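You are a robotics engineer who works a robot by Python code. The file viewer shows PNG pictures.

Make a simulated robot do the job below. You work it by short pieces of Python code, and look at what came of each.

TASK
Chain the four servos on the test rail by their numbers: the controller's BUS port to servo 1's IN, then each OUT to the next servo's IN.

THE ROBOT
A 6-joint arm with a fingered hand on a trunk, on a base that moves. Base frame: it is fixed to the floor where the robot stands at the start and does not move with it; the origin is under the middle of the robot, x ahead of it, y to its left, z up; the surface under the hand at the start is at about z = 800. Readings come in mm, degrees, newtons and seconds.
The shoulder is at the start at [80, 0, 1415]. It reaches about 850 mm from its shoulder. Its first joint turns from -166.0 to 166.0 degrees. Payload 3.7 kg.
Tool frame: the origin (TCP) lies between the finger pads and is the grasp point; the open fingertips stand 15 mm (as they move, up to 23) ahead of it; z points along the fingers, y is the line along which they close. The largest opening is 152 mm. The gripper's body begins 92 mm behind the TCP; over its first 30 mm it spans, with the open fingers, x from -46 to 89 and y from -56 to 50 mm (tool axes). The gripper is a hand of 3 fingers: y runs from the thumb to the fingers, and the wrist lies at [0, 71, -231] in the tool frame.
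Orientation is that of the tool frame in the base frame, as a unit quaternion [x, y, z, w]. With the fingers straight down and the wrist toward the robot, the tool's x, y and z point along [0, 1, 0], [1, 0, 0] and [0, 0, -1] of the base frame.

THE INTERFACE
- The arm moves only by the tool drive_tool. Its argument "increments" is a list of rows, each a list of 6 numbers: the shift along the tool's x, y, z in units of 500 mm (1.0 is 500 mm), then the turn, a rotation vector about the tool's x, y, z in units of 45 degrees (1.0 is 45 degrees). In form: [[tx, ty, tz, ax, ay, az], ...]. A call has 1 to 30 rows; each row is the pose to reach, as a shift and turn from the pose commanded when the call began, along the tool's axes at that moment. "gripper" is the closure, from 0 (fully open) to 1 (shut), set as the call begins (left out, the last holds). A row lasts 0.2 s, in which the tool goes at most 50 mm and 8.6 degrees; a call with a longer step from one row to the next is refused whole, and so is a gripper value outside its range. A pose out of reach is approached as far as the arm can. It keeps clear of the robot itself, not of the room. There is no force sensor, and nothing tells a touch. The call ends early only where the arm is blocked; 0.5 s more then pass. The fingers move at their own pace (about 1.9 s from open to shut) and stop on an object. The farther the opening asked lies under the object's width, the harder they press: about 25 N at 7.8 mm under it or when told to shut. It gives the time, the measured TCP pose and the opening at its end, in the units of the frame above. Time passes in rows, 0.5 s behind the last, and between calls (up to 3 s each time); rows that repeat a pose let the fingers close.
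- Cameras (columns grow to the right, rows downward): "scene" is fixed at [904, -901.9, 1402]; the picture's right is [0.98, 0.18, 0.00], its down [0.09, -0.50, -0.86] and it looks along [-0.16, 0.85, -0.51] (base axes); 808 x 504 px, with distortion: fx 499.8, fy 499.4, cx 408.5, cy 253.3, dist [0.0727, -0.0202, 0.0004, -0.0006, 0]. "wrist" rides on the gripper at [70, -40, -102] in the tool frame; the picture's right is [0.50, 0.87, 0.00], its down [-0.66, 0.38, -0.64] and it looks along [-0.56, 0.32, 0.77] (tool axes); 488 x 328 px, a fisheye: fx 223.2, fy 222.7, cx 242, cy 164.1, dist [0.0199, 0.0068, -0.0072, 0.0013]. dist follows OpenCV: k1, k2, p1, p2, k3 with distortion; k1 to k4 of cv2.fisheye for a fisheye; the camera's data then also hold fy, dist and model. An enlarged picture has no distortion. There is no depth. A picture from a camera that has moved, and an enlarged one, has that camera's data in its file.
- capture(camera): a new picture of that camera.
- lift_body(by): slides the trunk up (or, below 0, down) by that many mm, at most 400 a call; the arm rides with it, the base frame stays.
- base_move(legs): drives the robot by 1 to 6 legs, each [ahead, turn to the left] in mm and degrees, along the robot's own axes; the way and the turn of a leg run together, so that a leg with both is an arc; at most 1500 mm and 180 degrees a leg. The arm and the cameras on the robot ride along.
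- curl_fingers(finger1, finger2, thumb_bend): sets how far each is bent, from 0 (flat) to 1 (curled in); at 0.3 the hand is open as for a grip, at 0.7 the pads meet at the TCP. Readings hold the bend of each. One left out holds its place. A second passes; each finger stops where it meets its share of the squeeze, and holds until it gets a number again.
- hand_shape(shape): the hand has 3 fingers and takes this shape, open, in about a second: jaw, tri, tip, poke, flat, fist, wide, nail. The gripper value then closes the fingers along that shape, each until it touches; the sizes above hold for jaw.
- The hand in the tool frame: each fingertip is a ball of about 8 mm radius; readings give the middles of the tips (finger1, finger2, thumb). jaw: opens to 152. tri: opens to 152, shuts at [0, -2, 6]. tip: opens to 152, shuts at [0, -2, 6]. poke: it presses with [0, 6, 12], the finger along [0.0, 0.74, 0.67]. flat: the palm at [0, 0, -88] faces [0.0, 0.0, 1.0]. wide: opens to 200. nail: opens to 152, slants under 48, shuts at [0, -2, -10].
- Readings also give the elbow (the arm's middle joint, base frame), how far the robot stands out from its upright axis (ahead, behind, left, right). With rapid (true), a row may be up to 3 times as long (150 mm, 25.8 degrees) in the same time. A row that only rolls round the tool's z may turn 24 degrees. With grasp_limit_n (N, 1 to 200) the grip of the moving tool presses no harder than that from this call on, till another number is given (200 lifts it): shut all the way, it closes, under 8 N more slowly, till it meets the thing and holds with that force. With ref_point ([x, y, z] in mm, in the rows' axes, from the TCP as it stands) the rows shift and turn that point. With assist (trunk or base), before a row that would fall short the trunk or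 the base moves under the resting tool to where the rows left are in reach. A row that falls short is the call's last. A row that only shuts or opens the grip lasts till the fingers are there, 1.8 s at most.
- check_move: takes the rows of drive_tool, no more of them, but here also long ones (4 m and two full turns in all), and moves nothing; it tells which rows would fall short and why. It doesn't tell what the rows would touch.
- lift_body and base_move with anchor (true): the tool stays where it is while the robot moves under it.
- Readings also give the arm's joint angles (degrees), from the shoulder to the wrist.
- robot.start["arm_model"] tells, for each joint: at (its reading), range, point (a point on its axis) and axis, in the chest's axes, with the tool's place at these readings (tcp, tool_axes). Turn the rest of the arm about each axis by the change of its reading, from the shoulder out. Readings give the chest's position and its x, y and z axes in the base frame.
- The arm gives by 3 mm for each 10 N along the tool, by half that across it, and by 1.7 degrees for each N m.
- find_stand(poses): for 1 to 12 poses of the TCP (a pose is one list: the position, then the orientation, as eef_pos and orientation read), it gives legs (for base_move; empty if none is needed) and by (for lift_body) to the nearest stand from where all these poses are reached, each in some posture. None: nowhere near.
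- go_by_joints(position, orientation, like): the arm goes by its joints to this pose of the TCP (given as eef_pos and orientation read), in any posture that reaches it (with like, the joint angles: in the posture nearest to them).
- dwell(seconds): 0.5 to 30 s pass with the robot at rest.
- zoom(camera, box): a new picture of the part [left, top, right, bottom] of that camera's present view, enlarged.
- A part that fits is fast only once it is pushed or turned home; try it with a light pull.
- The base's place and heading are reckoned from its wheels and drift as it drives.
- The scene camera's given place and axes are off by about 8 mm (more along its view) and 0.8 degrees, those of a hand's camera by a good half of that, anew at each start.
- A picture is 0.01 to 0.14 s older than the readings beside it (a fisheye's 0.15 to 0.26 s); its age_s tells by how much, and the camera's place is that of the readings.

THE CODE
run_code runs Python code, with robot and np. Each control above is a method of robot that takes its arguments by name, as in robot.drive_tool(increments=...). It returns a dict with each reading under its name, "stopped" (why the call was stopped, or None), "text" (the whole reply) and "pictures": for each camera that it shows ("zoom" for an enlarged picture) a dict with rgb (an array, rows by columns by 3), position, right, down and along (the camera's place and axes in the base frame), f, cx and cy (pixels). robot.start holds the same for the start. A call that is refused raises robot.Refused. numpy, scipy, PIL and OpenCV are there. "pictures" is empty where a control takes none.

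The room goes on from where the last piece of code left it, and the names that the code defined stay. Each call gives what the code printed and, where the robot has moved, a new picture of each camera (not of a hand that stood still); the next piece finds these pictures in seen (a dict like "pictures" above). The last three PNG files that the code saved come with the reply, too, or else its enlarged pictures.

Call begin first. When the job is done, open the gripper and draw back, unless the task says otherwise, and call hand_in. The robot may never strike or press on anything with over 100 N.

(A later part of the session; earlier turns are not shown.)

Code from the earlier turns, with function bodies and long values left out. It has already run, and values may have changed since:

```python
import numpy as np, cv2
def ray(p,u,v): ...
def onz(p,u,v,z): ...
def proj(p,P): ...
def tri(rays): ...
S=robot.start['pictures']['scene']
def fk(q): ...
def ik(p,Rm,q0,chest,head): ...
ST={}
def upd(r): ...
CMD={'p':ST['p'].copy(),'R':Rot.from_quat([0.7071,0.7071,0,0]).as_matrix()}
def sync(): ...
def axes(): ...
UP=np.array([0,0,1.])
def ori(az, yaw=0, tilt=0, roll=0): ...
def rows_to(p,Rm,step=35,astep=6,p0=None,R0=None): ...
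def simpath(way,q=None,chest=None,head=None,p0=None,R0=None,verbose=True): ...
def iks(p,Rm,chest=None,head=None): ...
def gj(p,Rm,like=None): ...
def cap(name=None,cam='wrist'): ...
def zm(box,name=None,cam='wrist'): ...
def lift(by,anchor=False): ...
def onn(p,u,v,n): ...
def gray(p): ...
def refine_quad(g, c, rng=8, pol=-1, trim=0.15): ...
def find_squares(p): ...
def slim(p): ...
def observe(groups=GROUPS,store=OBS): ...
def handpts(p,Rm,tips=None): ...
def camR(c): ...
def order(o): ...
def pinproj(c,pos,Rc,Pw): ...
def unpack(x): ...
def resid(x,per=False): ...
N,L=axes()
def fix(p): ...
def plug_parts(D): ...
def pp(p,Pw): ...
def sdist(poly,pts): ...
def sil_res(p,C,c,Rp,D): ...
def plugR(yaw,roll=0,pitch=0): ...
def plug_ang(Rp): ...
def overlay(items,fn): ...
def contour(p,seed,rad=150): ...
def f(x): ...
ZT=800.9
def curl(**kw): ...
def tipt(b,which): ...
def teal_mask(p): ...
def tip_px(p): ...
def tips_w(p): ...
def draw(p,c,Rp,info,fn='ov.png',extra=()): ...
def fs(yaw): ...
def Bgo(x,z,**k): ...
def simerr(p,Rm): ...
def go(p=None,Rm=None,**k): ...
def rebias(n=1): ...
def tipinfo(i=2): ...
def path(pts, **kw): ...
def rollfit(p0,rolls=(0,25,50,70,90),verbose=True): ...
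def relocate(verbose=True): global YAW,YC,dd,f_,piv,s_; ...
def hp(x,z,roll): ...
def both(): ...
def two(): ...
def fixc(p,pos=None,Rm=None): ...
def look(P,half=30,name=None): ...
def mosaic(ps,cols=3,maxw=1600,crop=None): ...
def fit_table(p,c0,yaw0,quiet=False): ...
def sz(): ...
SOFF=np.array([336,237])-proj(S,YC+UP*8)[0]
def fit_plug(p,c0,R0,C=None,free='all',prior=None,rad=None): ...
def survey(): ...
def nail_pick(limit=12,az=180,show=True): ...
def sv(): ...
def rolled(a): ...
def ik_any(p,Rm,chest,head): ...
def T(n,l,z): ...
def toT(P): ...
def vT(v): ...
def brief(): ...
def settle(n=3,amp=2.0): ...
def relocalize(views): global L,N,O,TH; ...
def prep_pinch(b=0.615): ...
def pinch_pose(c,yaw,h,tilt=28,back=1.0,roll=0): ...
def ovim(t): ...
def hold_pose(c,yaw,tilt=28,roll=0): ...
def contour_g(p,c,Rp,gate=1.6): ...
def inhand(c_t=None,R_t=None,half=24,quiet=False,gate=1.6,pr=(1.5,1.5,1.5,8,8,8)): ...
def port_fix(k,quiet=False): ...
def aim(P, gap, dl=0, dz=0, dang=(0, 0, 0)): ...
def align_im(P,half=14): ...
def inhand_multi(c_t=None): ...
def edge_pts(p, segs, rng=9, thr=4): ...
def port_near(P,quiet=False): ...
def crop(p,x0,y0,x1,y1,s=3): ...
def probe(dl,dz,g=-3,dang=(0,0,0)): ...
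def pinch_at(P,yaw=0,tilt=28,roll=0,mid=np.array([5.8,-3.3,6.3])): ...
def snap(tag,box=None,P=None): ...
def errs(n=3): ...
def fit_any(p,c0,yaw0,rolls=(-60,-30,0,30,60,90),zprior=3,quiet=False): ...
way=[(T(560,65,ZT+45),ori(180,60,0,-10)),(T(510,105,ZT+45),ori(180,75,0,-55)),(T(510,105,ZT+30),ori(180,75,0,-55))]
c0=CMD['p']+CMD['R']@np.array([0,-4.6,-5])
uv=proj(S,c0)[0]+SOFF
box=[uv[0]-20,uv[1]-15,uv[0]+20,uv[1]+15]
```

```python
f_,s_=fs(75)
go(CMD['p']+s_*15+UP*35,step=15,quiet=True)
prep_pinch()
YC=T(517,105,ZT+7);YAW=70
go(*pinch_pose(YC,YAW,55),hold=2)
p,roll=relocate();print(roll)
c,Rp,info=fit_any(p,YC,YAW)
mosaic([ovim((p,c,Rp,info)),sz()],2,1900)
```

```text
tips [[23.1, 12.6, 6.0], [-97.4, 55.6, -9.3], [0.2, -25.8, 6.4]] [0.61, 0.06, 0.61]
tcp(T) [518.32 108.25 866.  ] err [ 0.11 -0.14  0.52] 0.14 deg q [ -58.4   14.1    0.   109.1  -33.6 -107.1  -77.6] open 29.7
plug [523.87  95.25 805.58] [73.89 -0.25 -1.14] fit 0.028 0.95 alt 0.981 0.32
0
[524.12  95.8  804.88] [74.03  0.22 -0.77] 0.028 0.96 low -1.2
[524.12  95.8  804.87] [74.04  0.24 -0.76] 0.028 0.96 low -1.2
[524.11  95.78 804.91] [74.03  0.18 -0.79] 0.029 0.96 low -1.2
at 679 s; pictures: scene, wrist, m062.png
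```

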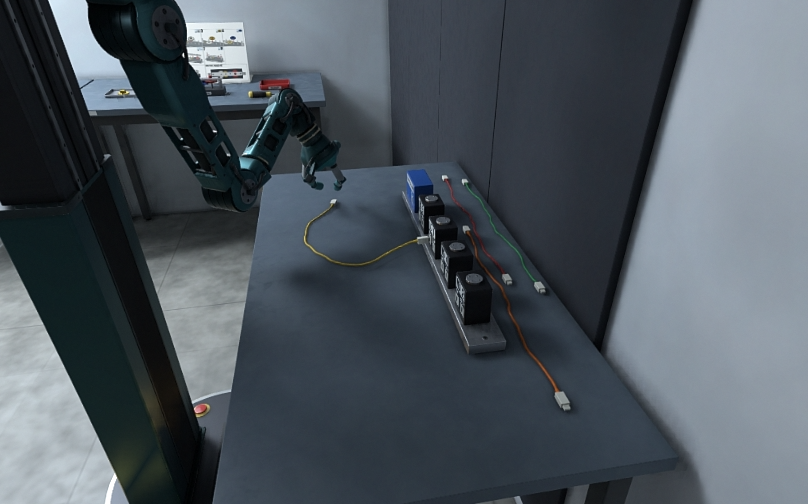

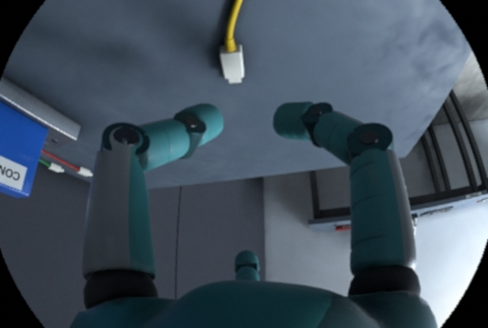

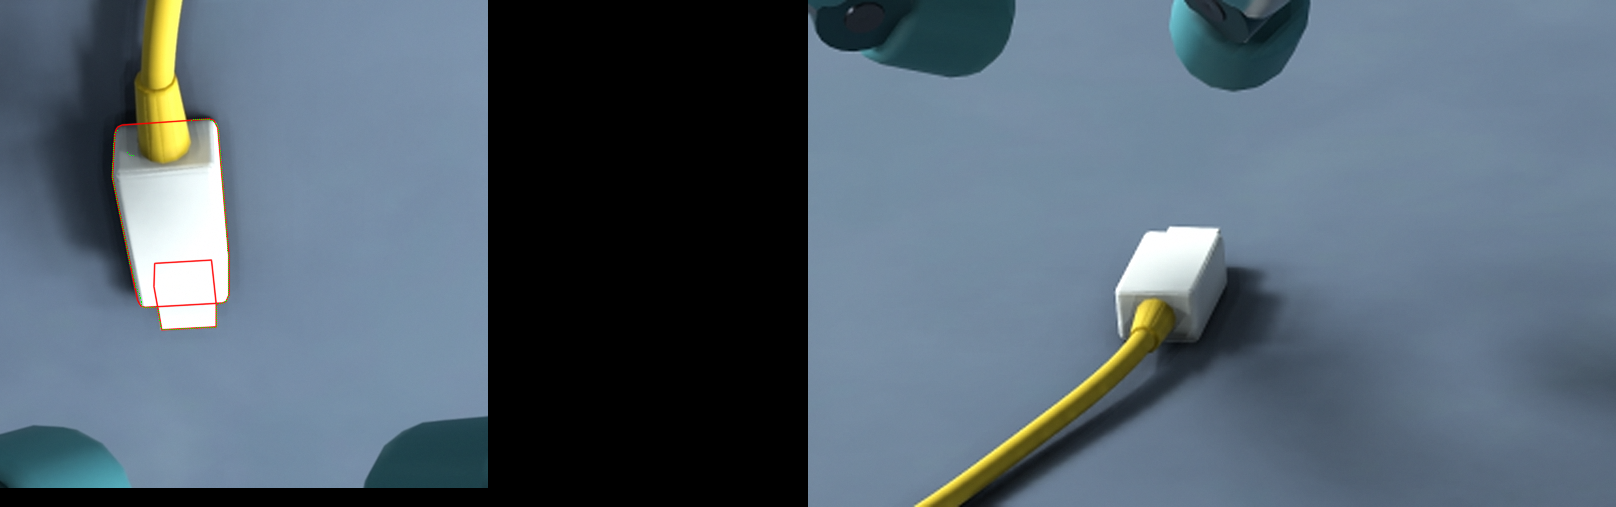

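```python
go(YC+UP*60,ori(180,YAW,0),quiet=True)
G,Rm=nail_pick(limit=15,az=180)
f_,s_=fs(YAW)
Q=G.copy();Q[2]=ZT+20
go(Q,ori(180,YAW,0,-15),hold=1)
c0=CMD['p']+CMD['R']@np.array([0,-4.6,-5]);uv=proj(S,c0)[0]+SOFF;box=[uv[0]-14,uv[1]-8,uv[0]+14,uv[1]+12]
A=[zm(box,cam='scene')];B=[look(c0,26)]
curl(finger1=0.74,finger2=0.74);A.append(zm(box,cam='scene'));B.append(look(c0,26))
upd(robot.dwell(seconds=1));print(ST['r']['fingertips']);A.append(zm(box,cam='scene'));B.append(look(c0,26))
mosaic(A+B,3,1900,crop=600)
```

```text
plug [523.43  95.75 805.59] [74.15  0.26 -0.6 ] fit 0.055 0.63 alt 0.099 0.64
plug [522.22  94.81 807.6 ] [74.1  89.99  0.03] fit 0.035 0.68 alt 0.064 0.62
[[11.0, 5.8, -11.4], [-12.2, 7.1, -12.0], [0.4, -19.7, -10.0]] 15.8
tcp(T) [518.91  96.53 820.9 ] err [1.12 0.47 0.  ] 0.50 deg q [ -68.8   18.9    0.    87.9  -55.1  -95.2 -106.4] open 15.7
tips [[8.8, 4.9, -5.0], [-12.0, 6.7, -4.8], [-0.3, -17.4, -10.1]] [0.72, 0.71, 0.57]
[[8.8, 4.9, -5.0], [-12.0, 6.7, -4.8], [-0.3, -17.4, -10.1]]
at 694 s; pictures: scene, wrist, m063.png
```

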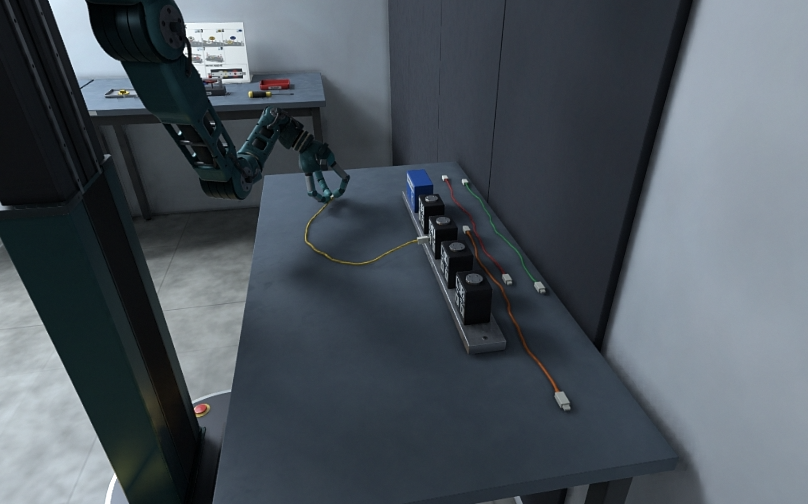

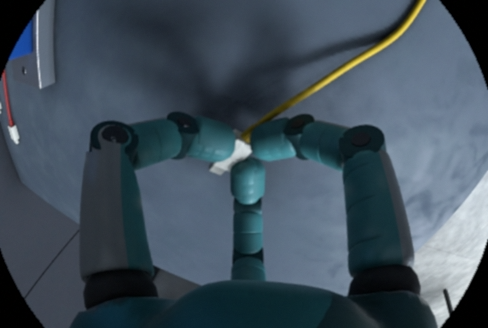

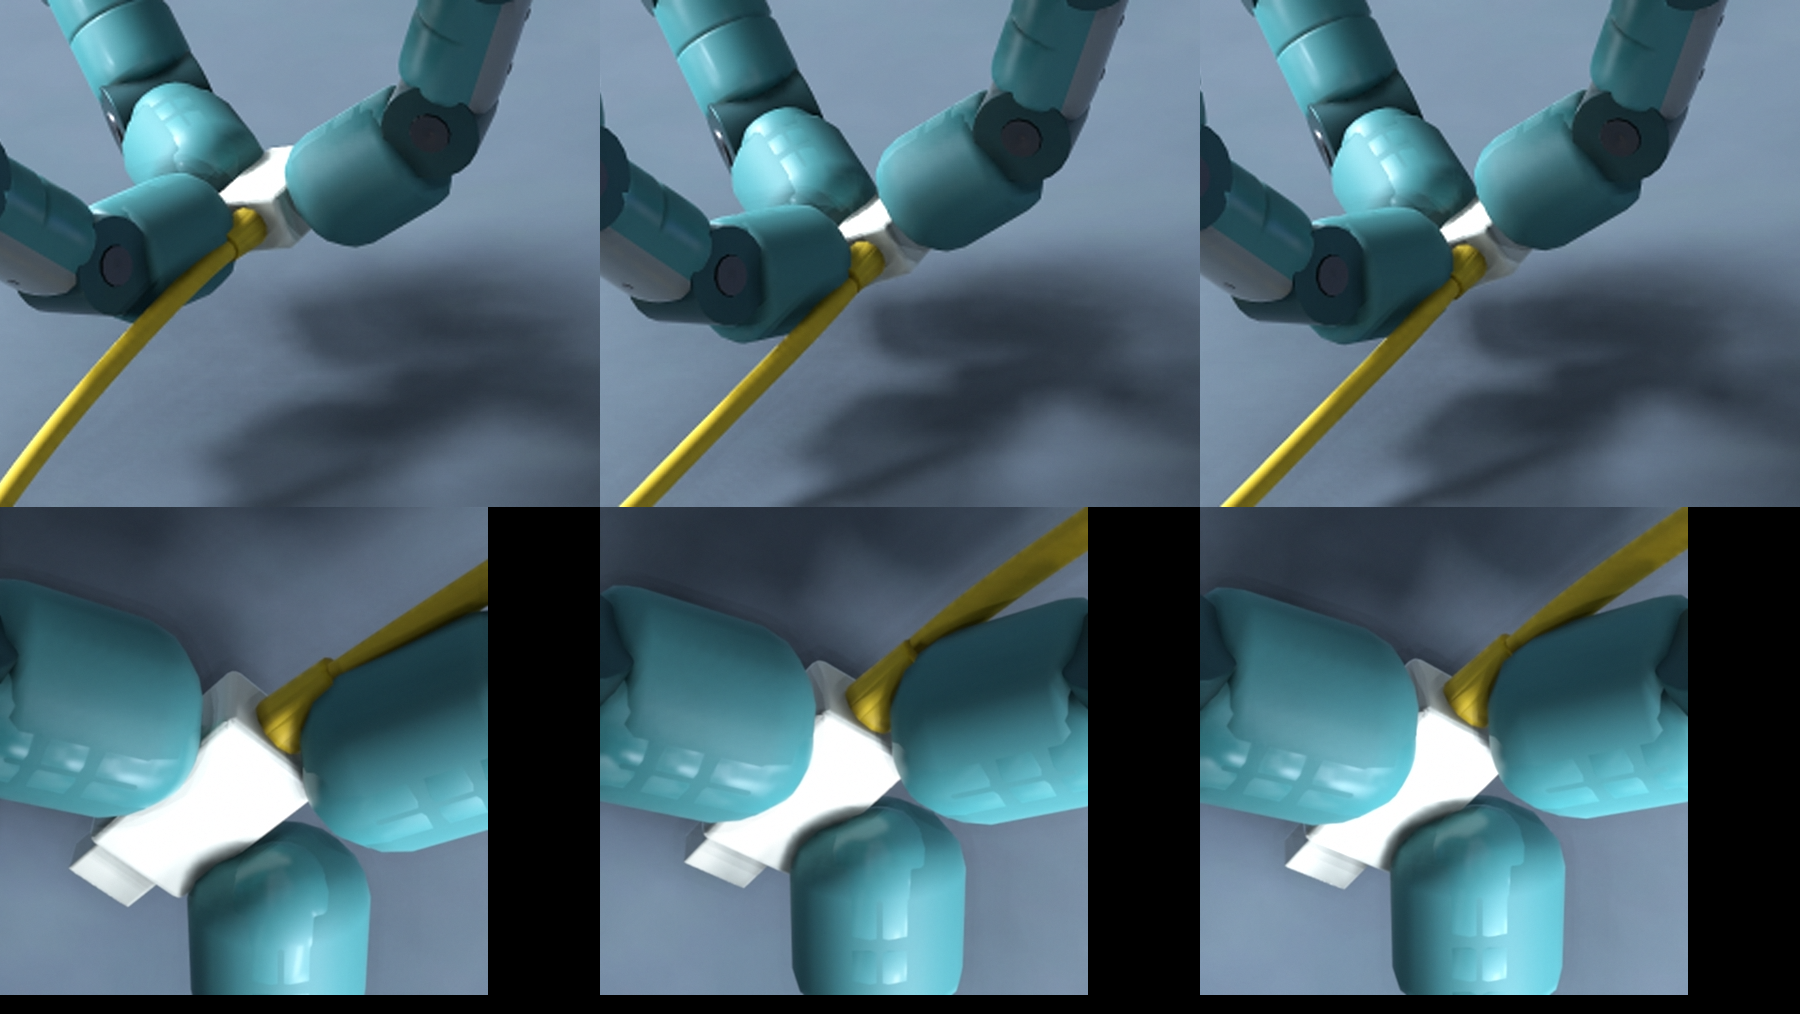

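```python
go(Q+UP*8,ori(180,YAW,0,-45),astep=5,hold=2)
c0=CMD['p']+CMD['R']@np.array([0,-4.6,-2]);uv=proj(S,c0)[0]+SOFF;box=[uv[0]-16,uv[1]-8,uv[0]+16,uv[1]+16]
A=[zm(box,cam='scene')];B=[look(c0,30)]
curl(thumb_bend=0.45);A.append(zm(box,cam='scene'));B.append(look(c0,30))
upd(robot.dwell(seconds=1));print(ST['r']['fingertips']);A.append(zm(box,cam='scene'));B.append(look(c0,30))
mosaic(A+B,3,1900,crop=600)
```

```text
tcp(T) [518.92  95.46 830.4 ] err [ 1.13 -0.61  1.5 ] 0.48 deg q [-80.8  19.3   0.   69.2 -84.9 -96.6 -87.6] open 5.6
tips [[4.5, 2.6, 2.6], [-6.3, 4.3, 4.9], [-0.4, -49.5, 5.4]] [0.72, 0.7, 0.49]
[[4.5, 2.6, 2.6], [-6.3, 4.3, 4.9], [-0.1, -56.7, 5.9]]
at 698 s; pictures: scene, wrist, m064.png
```

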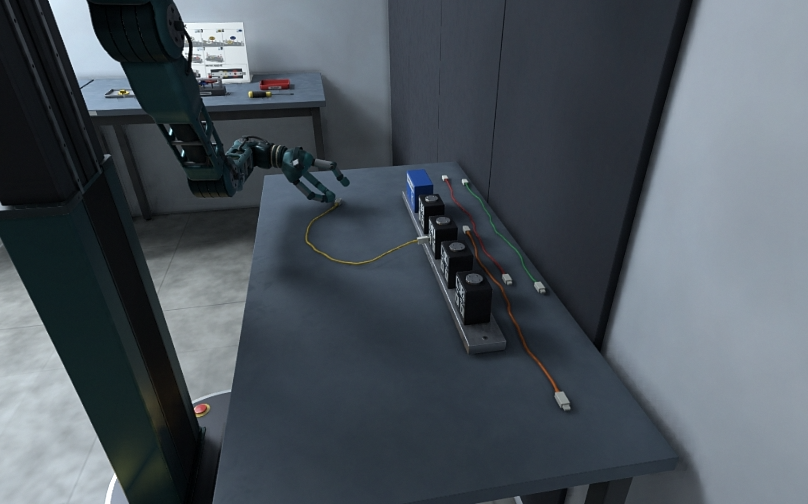

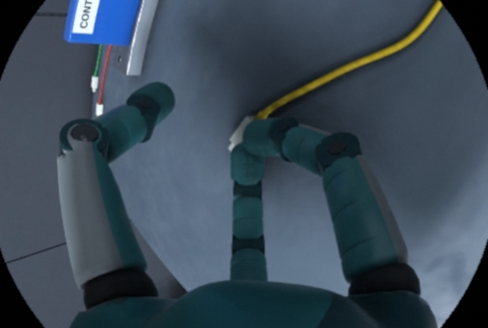

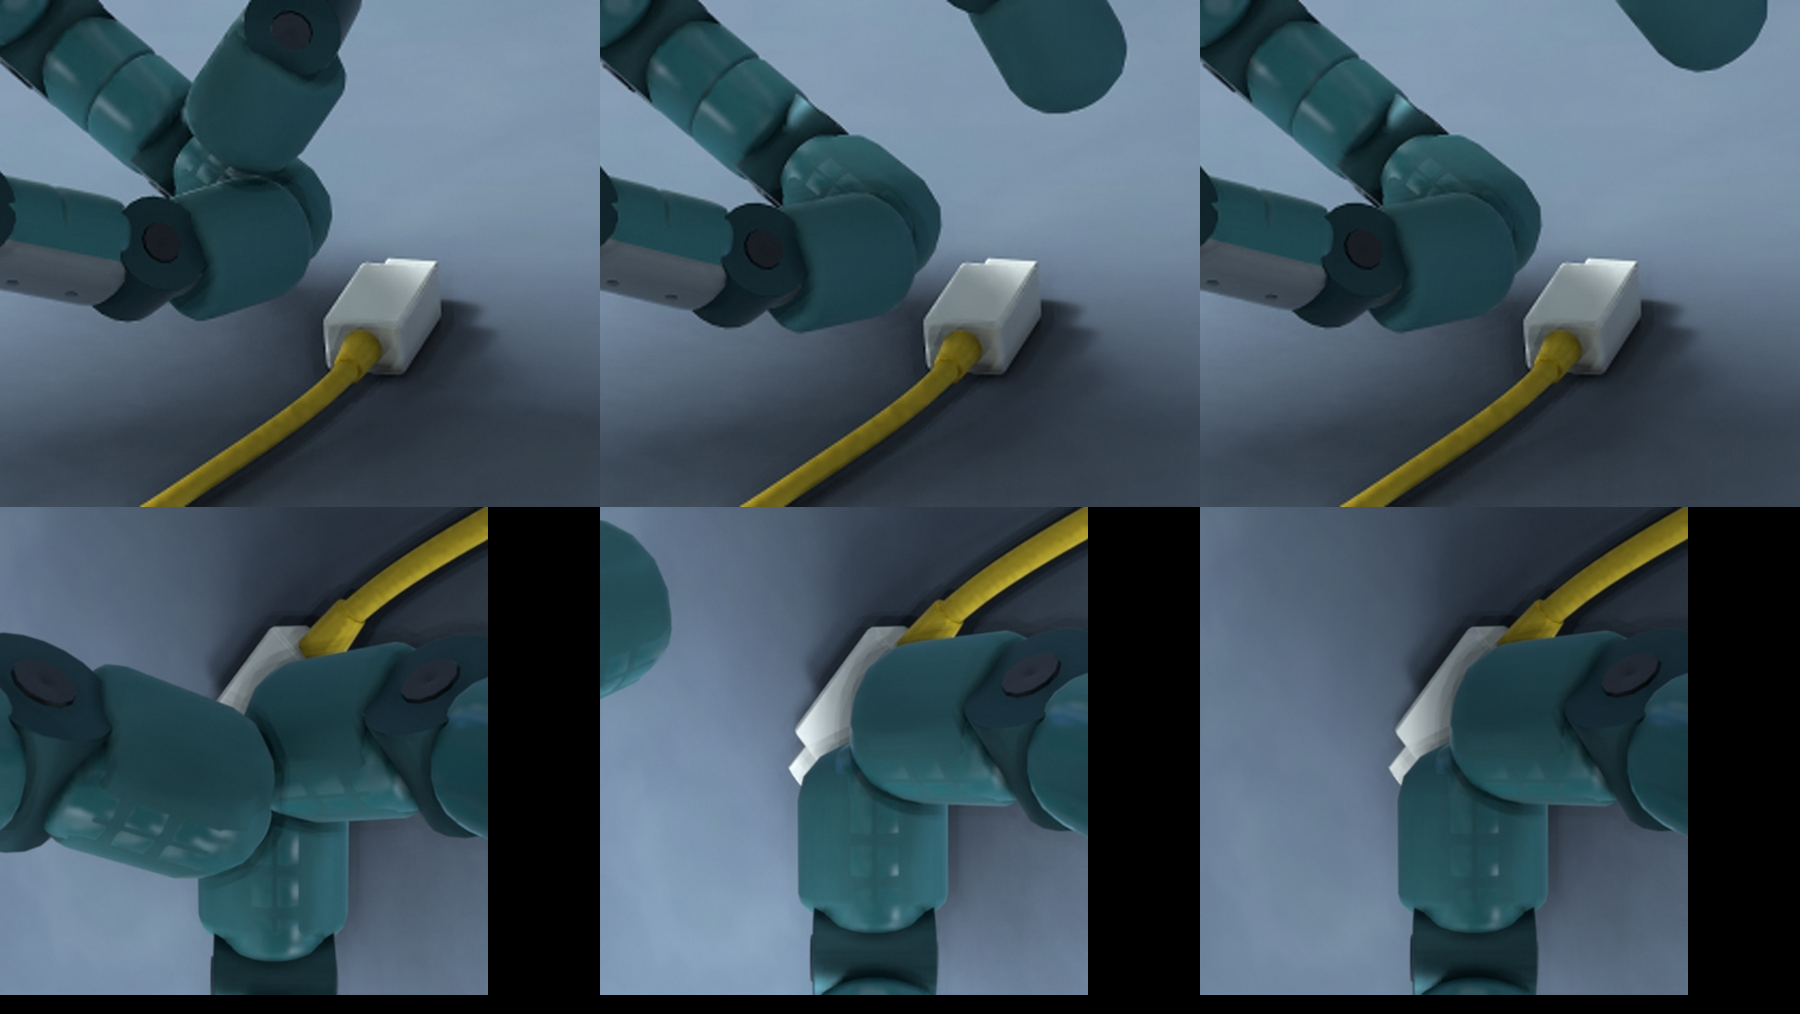

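```python
HUE={'y':(18,36),'o':(6,19),'r':(170,186),'g':(55,85)}
def cmask(p,col):
    h=cv2.cvtColor(np.ascontiguousarray(p['rgb']),cv2.COLOR_RGB2HSV).astype(int);lo,hi=HUE[col]
    hh=h[...,0].copy()
    if hi>179: hh[hh<90]+=180
    return (hh>=lo)&(hh<=hi)&(h[...,1]>120)&(h[...,2]>45)
def cord_pts(p,col,z):
    v,u=np.nonzero(cmask(p,col));d=np.c_[(u-p['cx'])/p['f'],(v-p['cy'])/p['f'],np.ones(len(u))]@np.array([p['right'],p['down'],p['along']])
    return p['position']+d*((z-p['position'][2])/d[:,2])[:,None]
def cord_at(p,col,c,dist,w=10,z=None):
    X=cord_pts(p,col,ZT+2.5 if z is None else z);r=np.linalg.norm((X-c)[:,:2],axis=1);X=X[abs(r-dist)<w]
    m=X.mean(0);d=np.linalg.svd(X-m,full_matrices=False)[2][0];d*=np.sign(d@(c-m))
    return m,np.degrees(np.arctan2(d@L,d@N)),len(X)
def reloc(force=None,half=32):
    global YC,YAW
    p=look(YC,half)
    c,Rp,info=fit_any(p,YC,YAW,rolls=(0,90) if force is None else (force,),zprior=1.0,quiet=True)
    a=plug_ang(Rp);print('plug',toT(c),a,info['med'],info['inl'])
    YC=c.copy();YAW=a[0];return p,c,Rp,info
go(CMD['p']+s_*10+UP*35,step=15,quiet=True)
upd(robot.hand_shape(shape='nail'))
YC=T(530,97,ZT+5);YAW=70
go(YC+UP*75-f_*25,ori(150,YAW,10),gripper=0.6,hold=4)
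t=reloc(half=40)
p=look(YC-fs(YAW)[0]*35,60)
for d in (35,50,65,80): m,a,n_=cord_at(p,'y',YC,d);print(d,toT(m),a,n_)
mosaic([ovim(t),p,cmask(p,'y')[...,None].repeat(3,2).astype(np.uint8)*255],3,1900)
```

```text
Traceback (most recent call last):
  File "code118", line 23, in <module>
    go(YC+UP*75-f_*25,ori(150,YAW,10),gripper=0.6,hold=4)
    ~~^^^^^^^^^^^^^^^^^^^^^^^^^^^^^^^^^^^^^^^^^^^^^^^^^^^
  File "code27", line 12, in go
    if w>1: raise RuntimeError('not reachable in sim %.1f %s'%(w,q))
            ^^^^^^^^^^^^^^^^^^^^^^^^^^^^^^^^^^^^^^^^^^^^^^^^^^^^^^^^
RuntimeError: not reachable in sim 20.0 [ -57.02   20.29    0.    103.15  -41.45 -115.    -92.86]
at 700 s; pictures: scene, wrist
```

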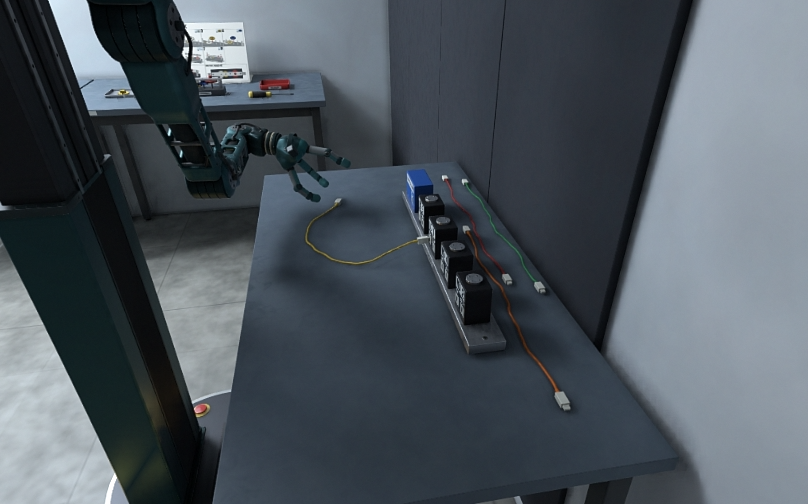

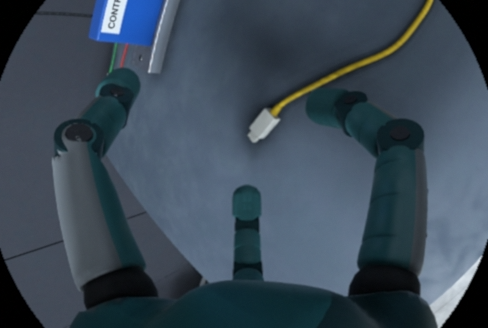

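```python
lift(100);settle(3)
go(YC+UP*75-f_*15,ori(150,YAW,10),gripper=0.6,hold=4)
t=reloc(half=40)
p=look(YC-fs(YAW)[0]*35,60)
for d in (35,50,65,80): m,a,n_=cord_at(p,'y',YC,d);print(d,toT(m),a,n_)
mosaic([ovim(t),p,cmask(p,'y')[...,None].repeat(3,2).astype(np.uint8)*255],3,1900)
```

```text
tcp(T) [510.15  98.01 964.3 ] err [0. 0. 0.] 0.00 deg q [-82.2  18.8   0.   77.4 -85.9 -98.7 -95.3] open 151.7
chest [ 251.3 -167.2 1394.5]
bias [-1.43  0.13 -0.27] [0. 0. 0.]
tcp(T) [525.56  83.   881.6 ] err [-0.33  0.43  0.7 ] 0.15 deg q [ -57.8   19.4    0.    84.8  -37.  -105.   -78.7] open 60.3
plug [538.28  98.91 804.84] [69.83 -0.64 -0.68] 0.052 0.96
35 [522.39  66.96 803.4 ] 52.040432565719094 874
50 [512.8   55.42 803.4 ] 48.430550152746896 1120
65 [502.8  43.9 803.4] 48.96897275866393 1382
80 [492.73  32.5  803.4 ] 47.13280669034604 1753
at 707 s; pictures: scene, wrist, m065.png
```

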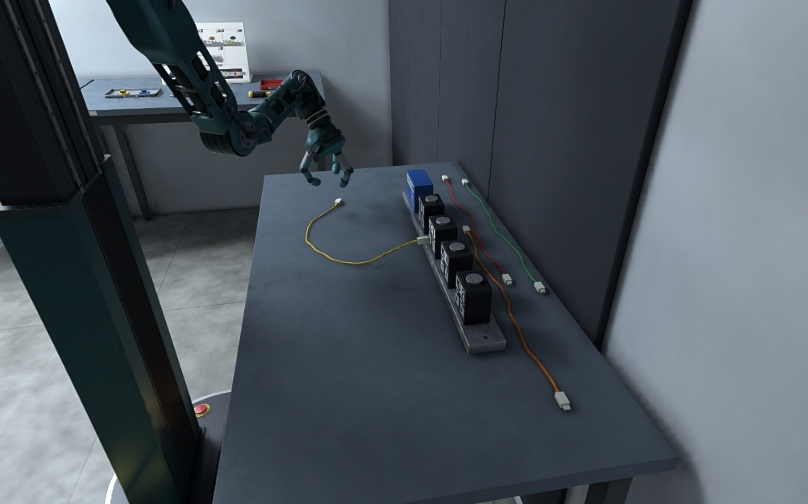

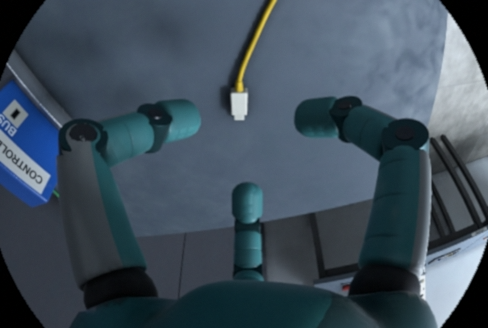

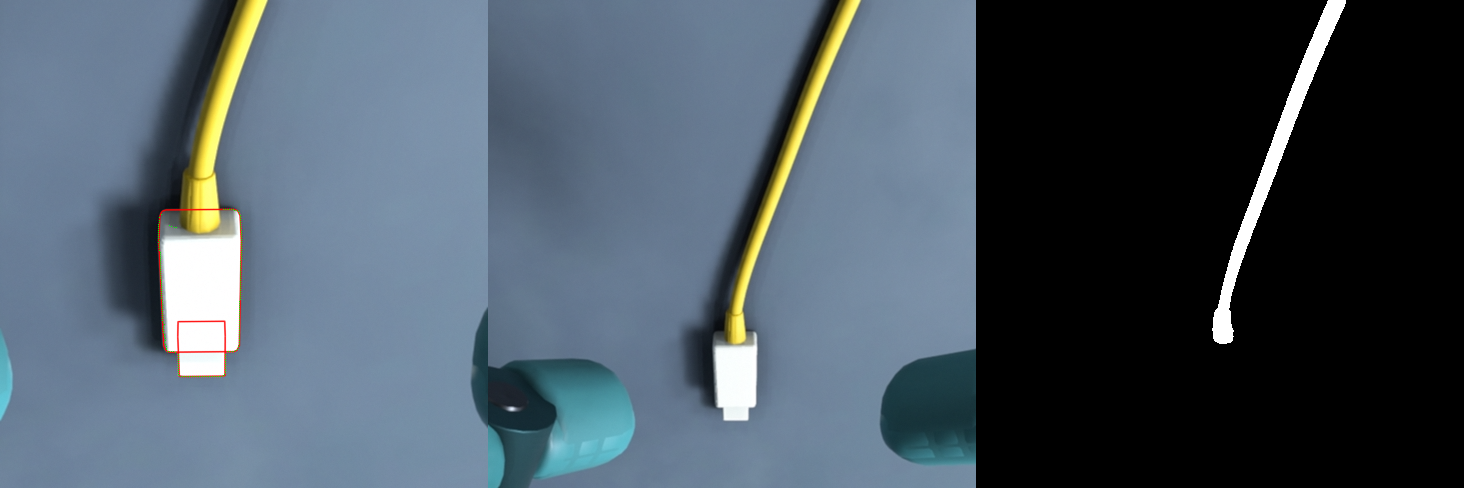

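```python
m,a,_=cord_at(p,'y',YC,50)
Rr=ori(180,a,0);fc,sc=fs(a)
Pr=m-Rr@np.array([0,-38,0]);Pr[2]=ZT+1.8
go(Pr+UP*25,Rr,gripper=0.72,hold=3);print(ST['r']['fingertips'])
go(Pr+UP*6,step=8,quiet=True);go(Pr,step=2,hold=2)
uv=proj(S,YC-fc*22)[0]+SOFF;box=[uv[0]-18,uv[1]-11,uv[0]+18,uv[1]+13]
A=[zm(box,cam='scene')]
for d in (2.5,5,7.5,10,12.5):
    go(Pr+sc*d,step=1.5,hold=1,quiet=True);print(d,vT(ST['p']-CMD['p']));A.append(zm(box,cam='scene'))
mosaic(A,3,1900)
```

```text
tcp(T) [483.51  80.26 826.5 ] err [-0.86 -0.37 -1.2 ] 0.28 deg q [ -63.9   21.1    0.    69.9  -39.  -100.9  -78.9] open 41.8
[[24.8, 15.0, -9.9], [-24.6, 13.6, -9.6], [-0.5, -29.5, -9.1]]
tcp(T) [483.86  79.8  803.9 ] err [-0.5  -0.83  1.2 ] 0.28 deg q [-64.   22.    0.   63.2 -38.4 -96.3 -75.1] open 41.7
2.5 [ 0.35 -0.7   1.  ]
5 [-0.09 -0.28  0.4 ]
7.5 [0.07 1.09 0.4 ]
10 [ 0.56 -0.79  1.8 ]
12.5 [-0.63 -0.93  0.8 ]
at 715 s; pictures: scene, wrist, m066.png
```

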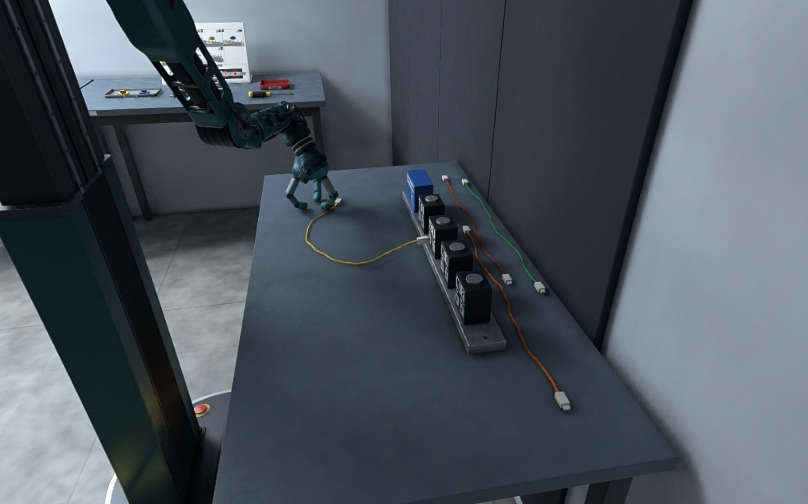

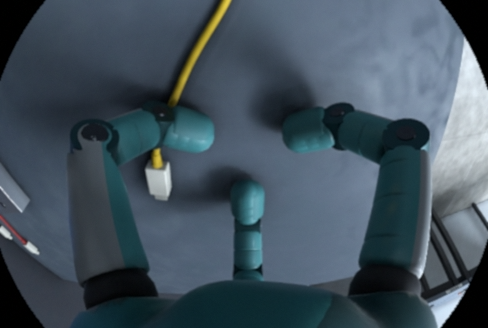

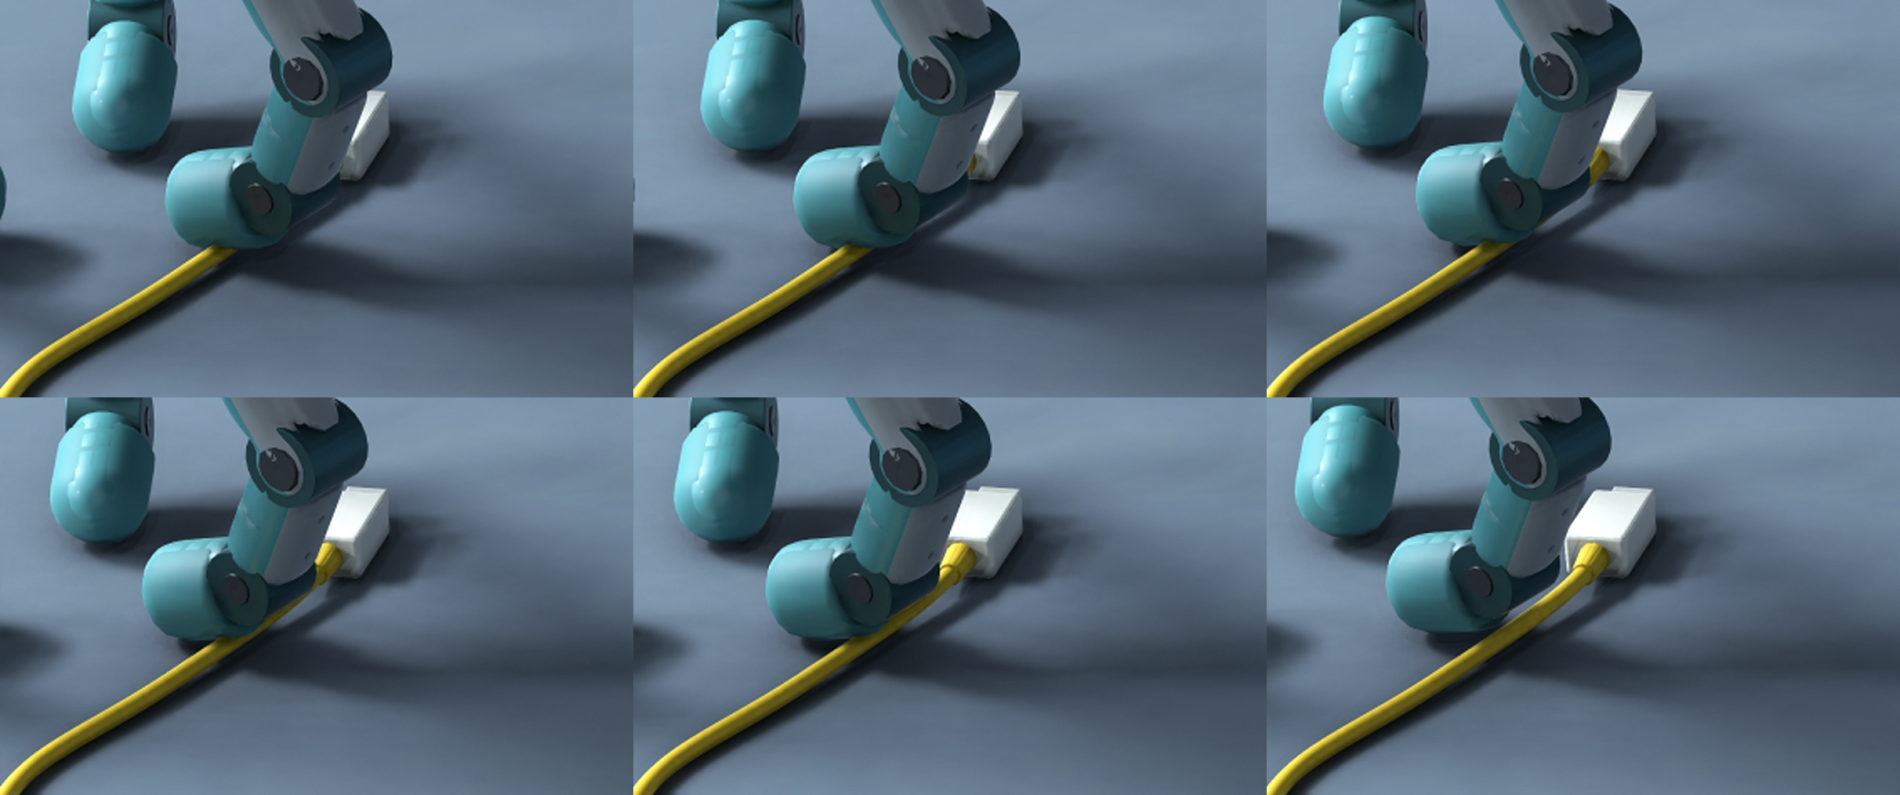

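```python
go(CMD['p']+UP*10,step=8,quiet=True)
Pr=m-Rr@np.array([0,-29,0]);Pr[2]=ZT+0.0
go(Pr+UP*8,step=8,quiet=True)
A=[];B=[]
for h in (3,1.5,0):
    go(Pr+UP*h,step=2,hold=2);A.append(zm(box,cam='scene'));B.append(look((m+YC)/2,40))
for d in (2.5,5,7.5):
    go(Pr+sc*d,step=1.5,hold=1,quiet=True);print(d,vT(ST['p']-CMD['p']));A.append(zm(box,cam='scene'));B.append(look((m+YC)/2,40))
mosaic(A,3,1900);mosaic(B,3,1900)
```

```text
tcp(T) [490.56  74.95 805.  ] err [-0.54  0.28  1.1 ] 0.28 deg q [-62.7  21.5   0.   64.1 -38.7 -95.9 -76.4] open 41.7
tcp(T) [490.65  73.52 801.7 ] err [-0.45 -1.15 -0.7 ] 0.28 deg q [-62.7  21.5   0.   63.7 -38.7 -95.6 -76.2] open 41.7
tcp(T) [491.12  74.73 801.4 ] err [0.02 0.06 0.5 ] 0.28 deg q [-62.7  21.5   0.   63.5 -38.7 -95.4 -76. ] open 41.7
2.5 [-0.91 -0.51  0.7 ]
5 [-0.5  -0.42  1.9 ]
7.5 [-0.11 -0.64  1.6 ]
at 721 s; pictures: scene, wrist, m067.png, m068.png
```

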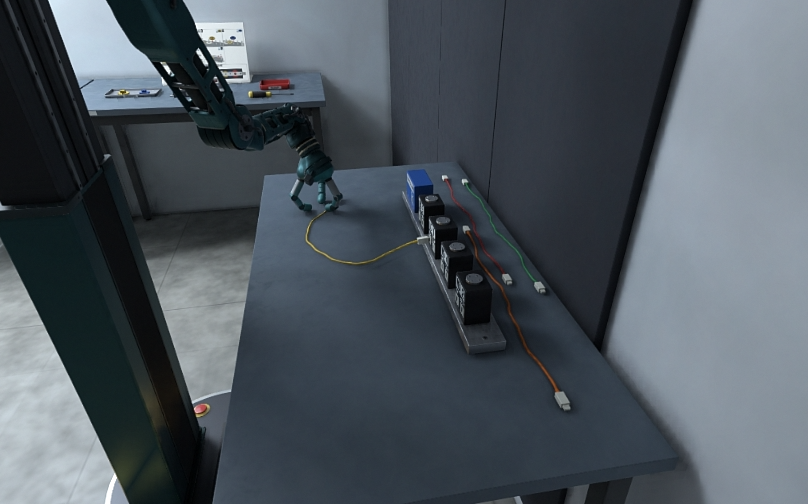

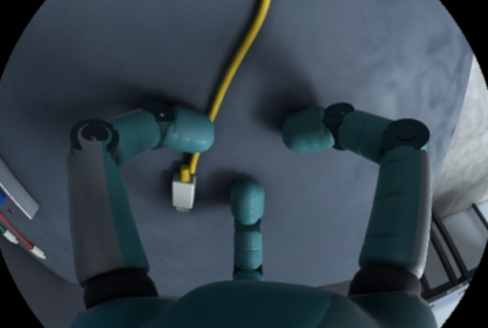

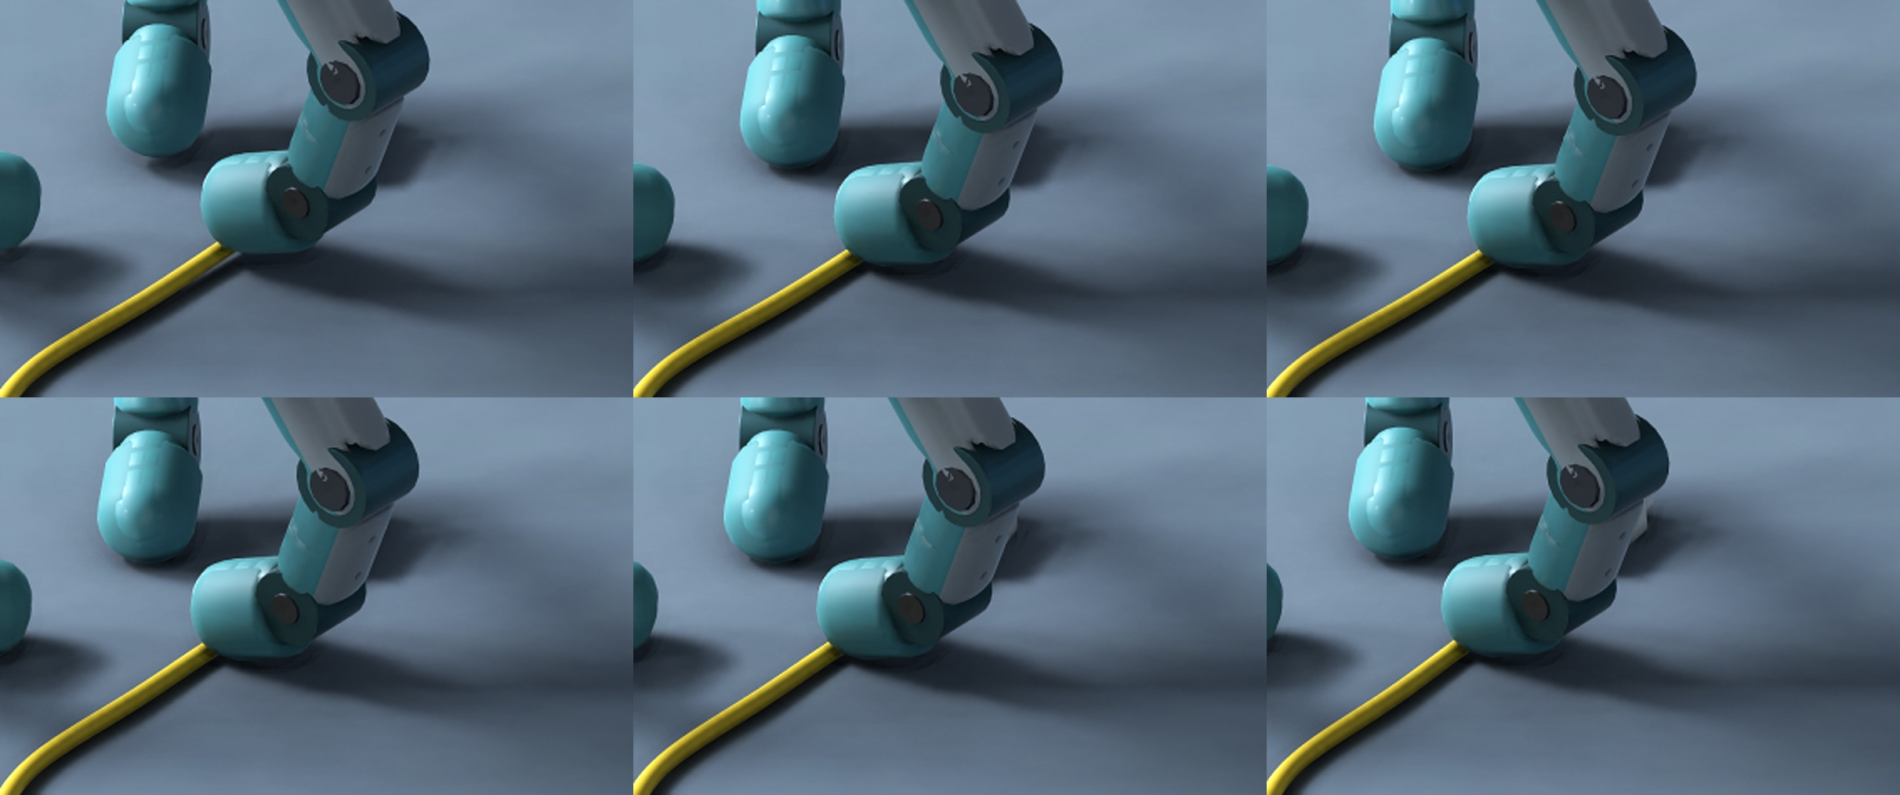

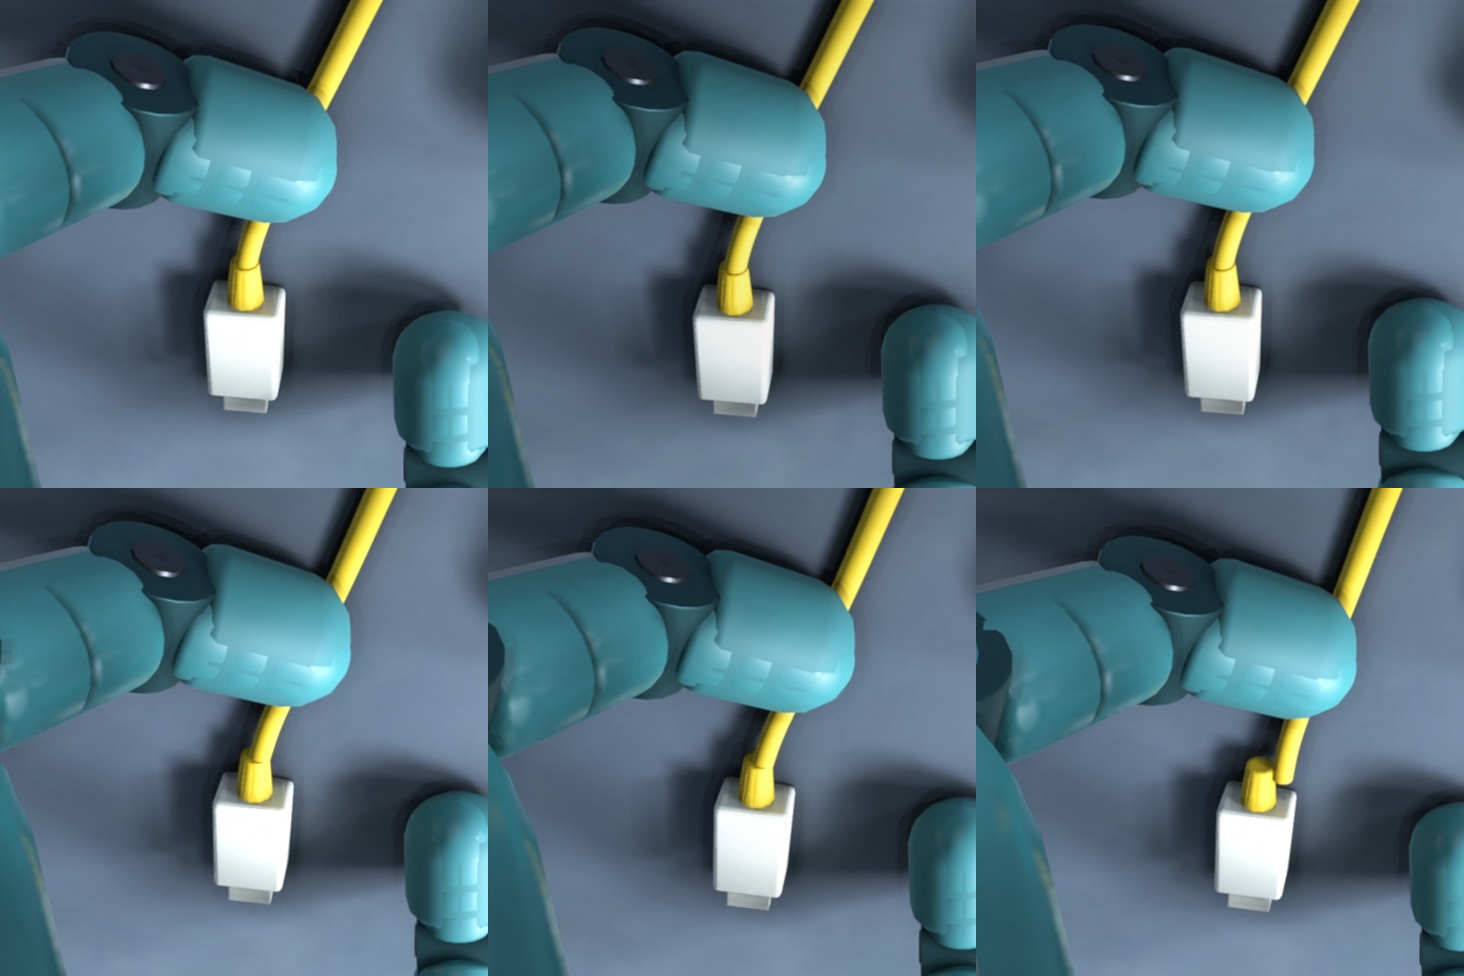

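```python
go(CMD['p']+UP*12-sc*2,step=6,hold=3,quiet=True)
p1=look((m+YC)/2,40)
go(YC+UP*60-f_*10,ori(150,YAW,10),gripper=0.6,hold=4)
t=reloc(half=40)
mosaic([p1,ovim(t),sz()],3,1900)
```

```text
tcp(T) [535.5   88.69 865.  ] err [-0.05 -0.6   0.16] 0.30 deg q [ -57.1   21.4    0.    78.2  -36.5 -101.3  -76.4] open 61.5
plug [534.23 104.76 804.38] [56.82  1.33  0.08] 0.054 0.68
at 724 s; pictures: scene, wrist, m069.png
```

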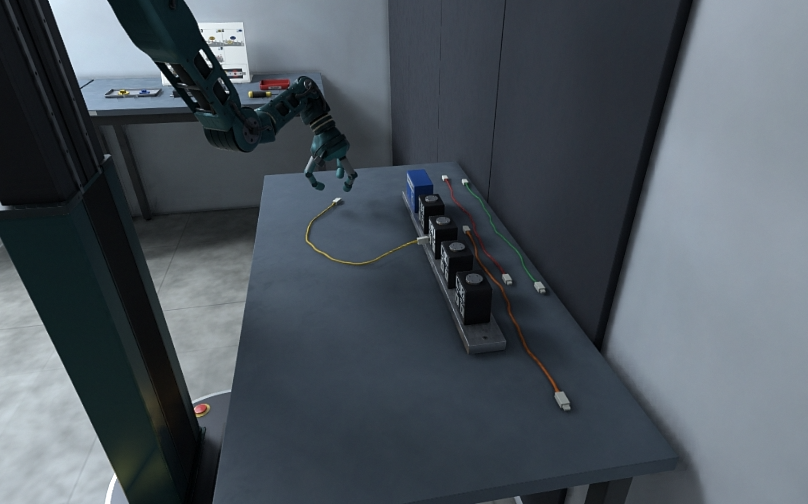

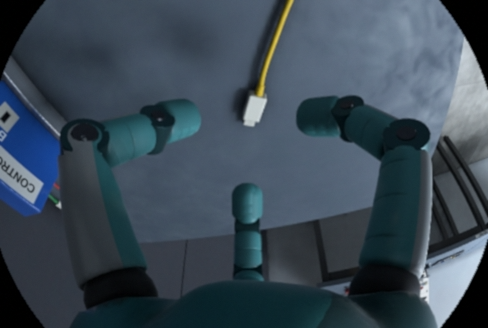

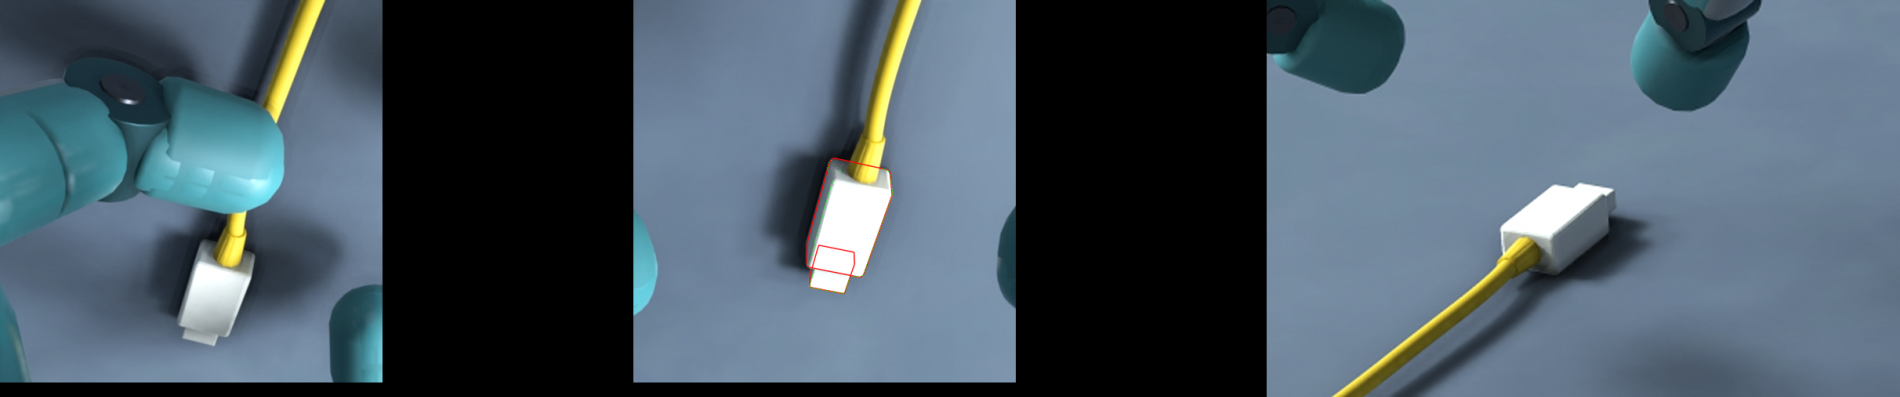

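```python
p=look(YC-fs(YAW)[0]*35,60)
m,a,_=cord_at(p,'y',YC,45,z=ZT+5);print(toT(m),a)
Rr=ori(180,a,0);fc,sc=fs(a)
Pr=m-Rr@np.array([0,-1.5,0]);Pr[2]=ZT-1.0
go(Pr+UP*25,Rr,gripper=0.85,hold=3);print(ST['r']['fingertips'])
go(Pr+UP*6,step=8,quiet=True);go(Pr,step=3,hold=1)
uv=proj(S,YC-fc*22)[0]+SOFF;box=[uv[0]-22,uv[1]-18,uv[0]+22,uv[1]+12]
A=[zm(box,cam='scene')];B=[look((m+YC)/2,45)]
r=go(Pr,hold=6,gripper=1.0,grasp_limit_n=6);print(r['fingertips']);A.append(zm(box,cam='scene'));B.append(look((m+YC)/2,45))
r=go(Pr+UP*25,step=8,hold=2);print(r['fingertips']);A.append(zm(box,cam='scene'));B.append(look((m+YC)/2+UP*15,45))
mosaic(A+B,3,1900,crop=620)
```

```text
[510.8   65.69 805.9 ] 55.411160200354544
tcp(T) [508.63  66.52 826.2 ] err [-0.93 -0.02  1.3 ] 0.15 deg q [-60.1  19.    0.   72.8 -40.  -94.3 -87.4] open 22.7
[[17.1, 10.1, -11.0], [-16.1, 8.3, -11.3], [0.0, -19.1, -9.9]]
tcp(T) [508.63  66.52 799.6 ] err [-0.93 -0.02 -0.3 ] 0.15 deg q [-60.2  19.9   0.   65.9 -39.8 -89.7 -83.5] open 22.3
tcp(T) [508.6   66.43 800.1 ] err [-0.97 -0.11  0.2 ] 0.15 deg q [-60.2  19.8   0.   66.  -39.8 -89.8 -83.6] open 0.0
[[9.0, 4.5, -7.9], [-8.1, 4.3, -7.9], [-0.5, -6.9, -7.5]]
tcp(T) [508.36  66.09 825.9 ] err [-1.21 -0.45  1.  ] 0.15 deg q [-60.2  19.    0.   72.6 -39.9 -94.2 -87.2] open 0.0
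[[9.0, 4.5, -7.9], [-8.1, 4.3, -7.9], [-0.5, -6.9, -7.5]]
at 731 s; pictures: scene, wrist, m070.png
```

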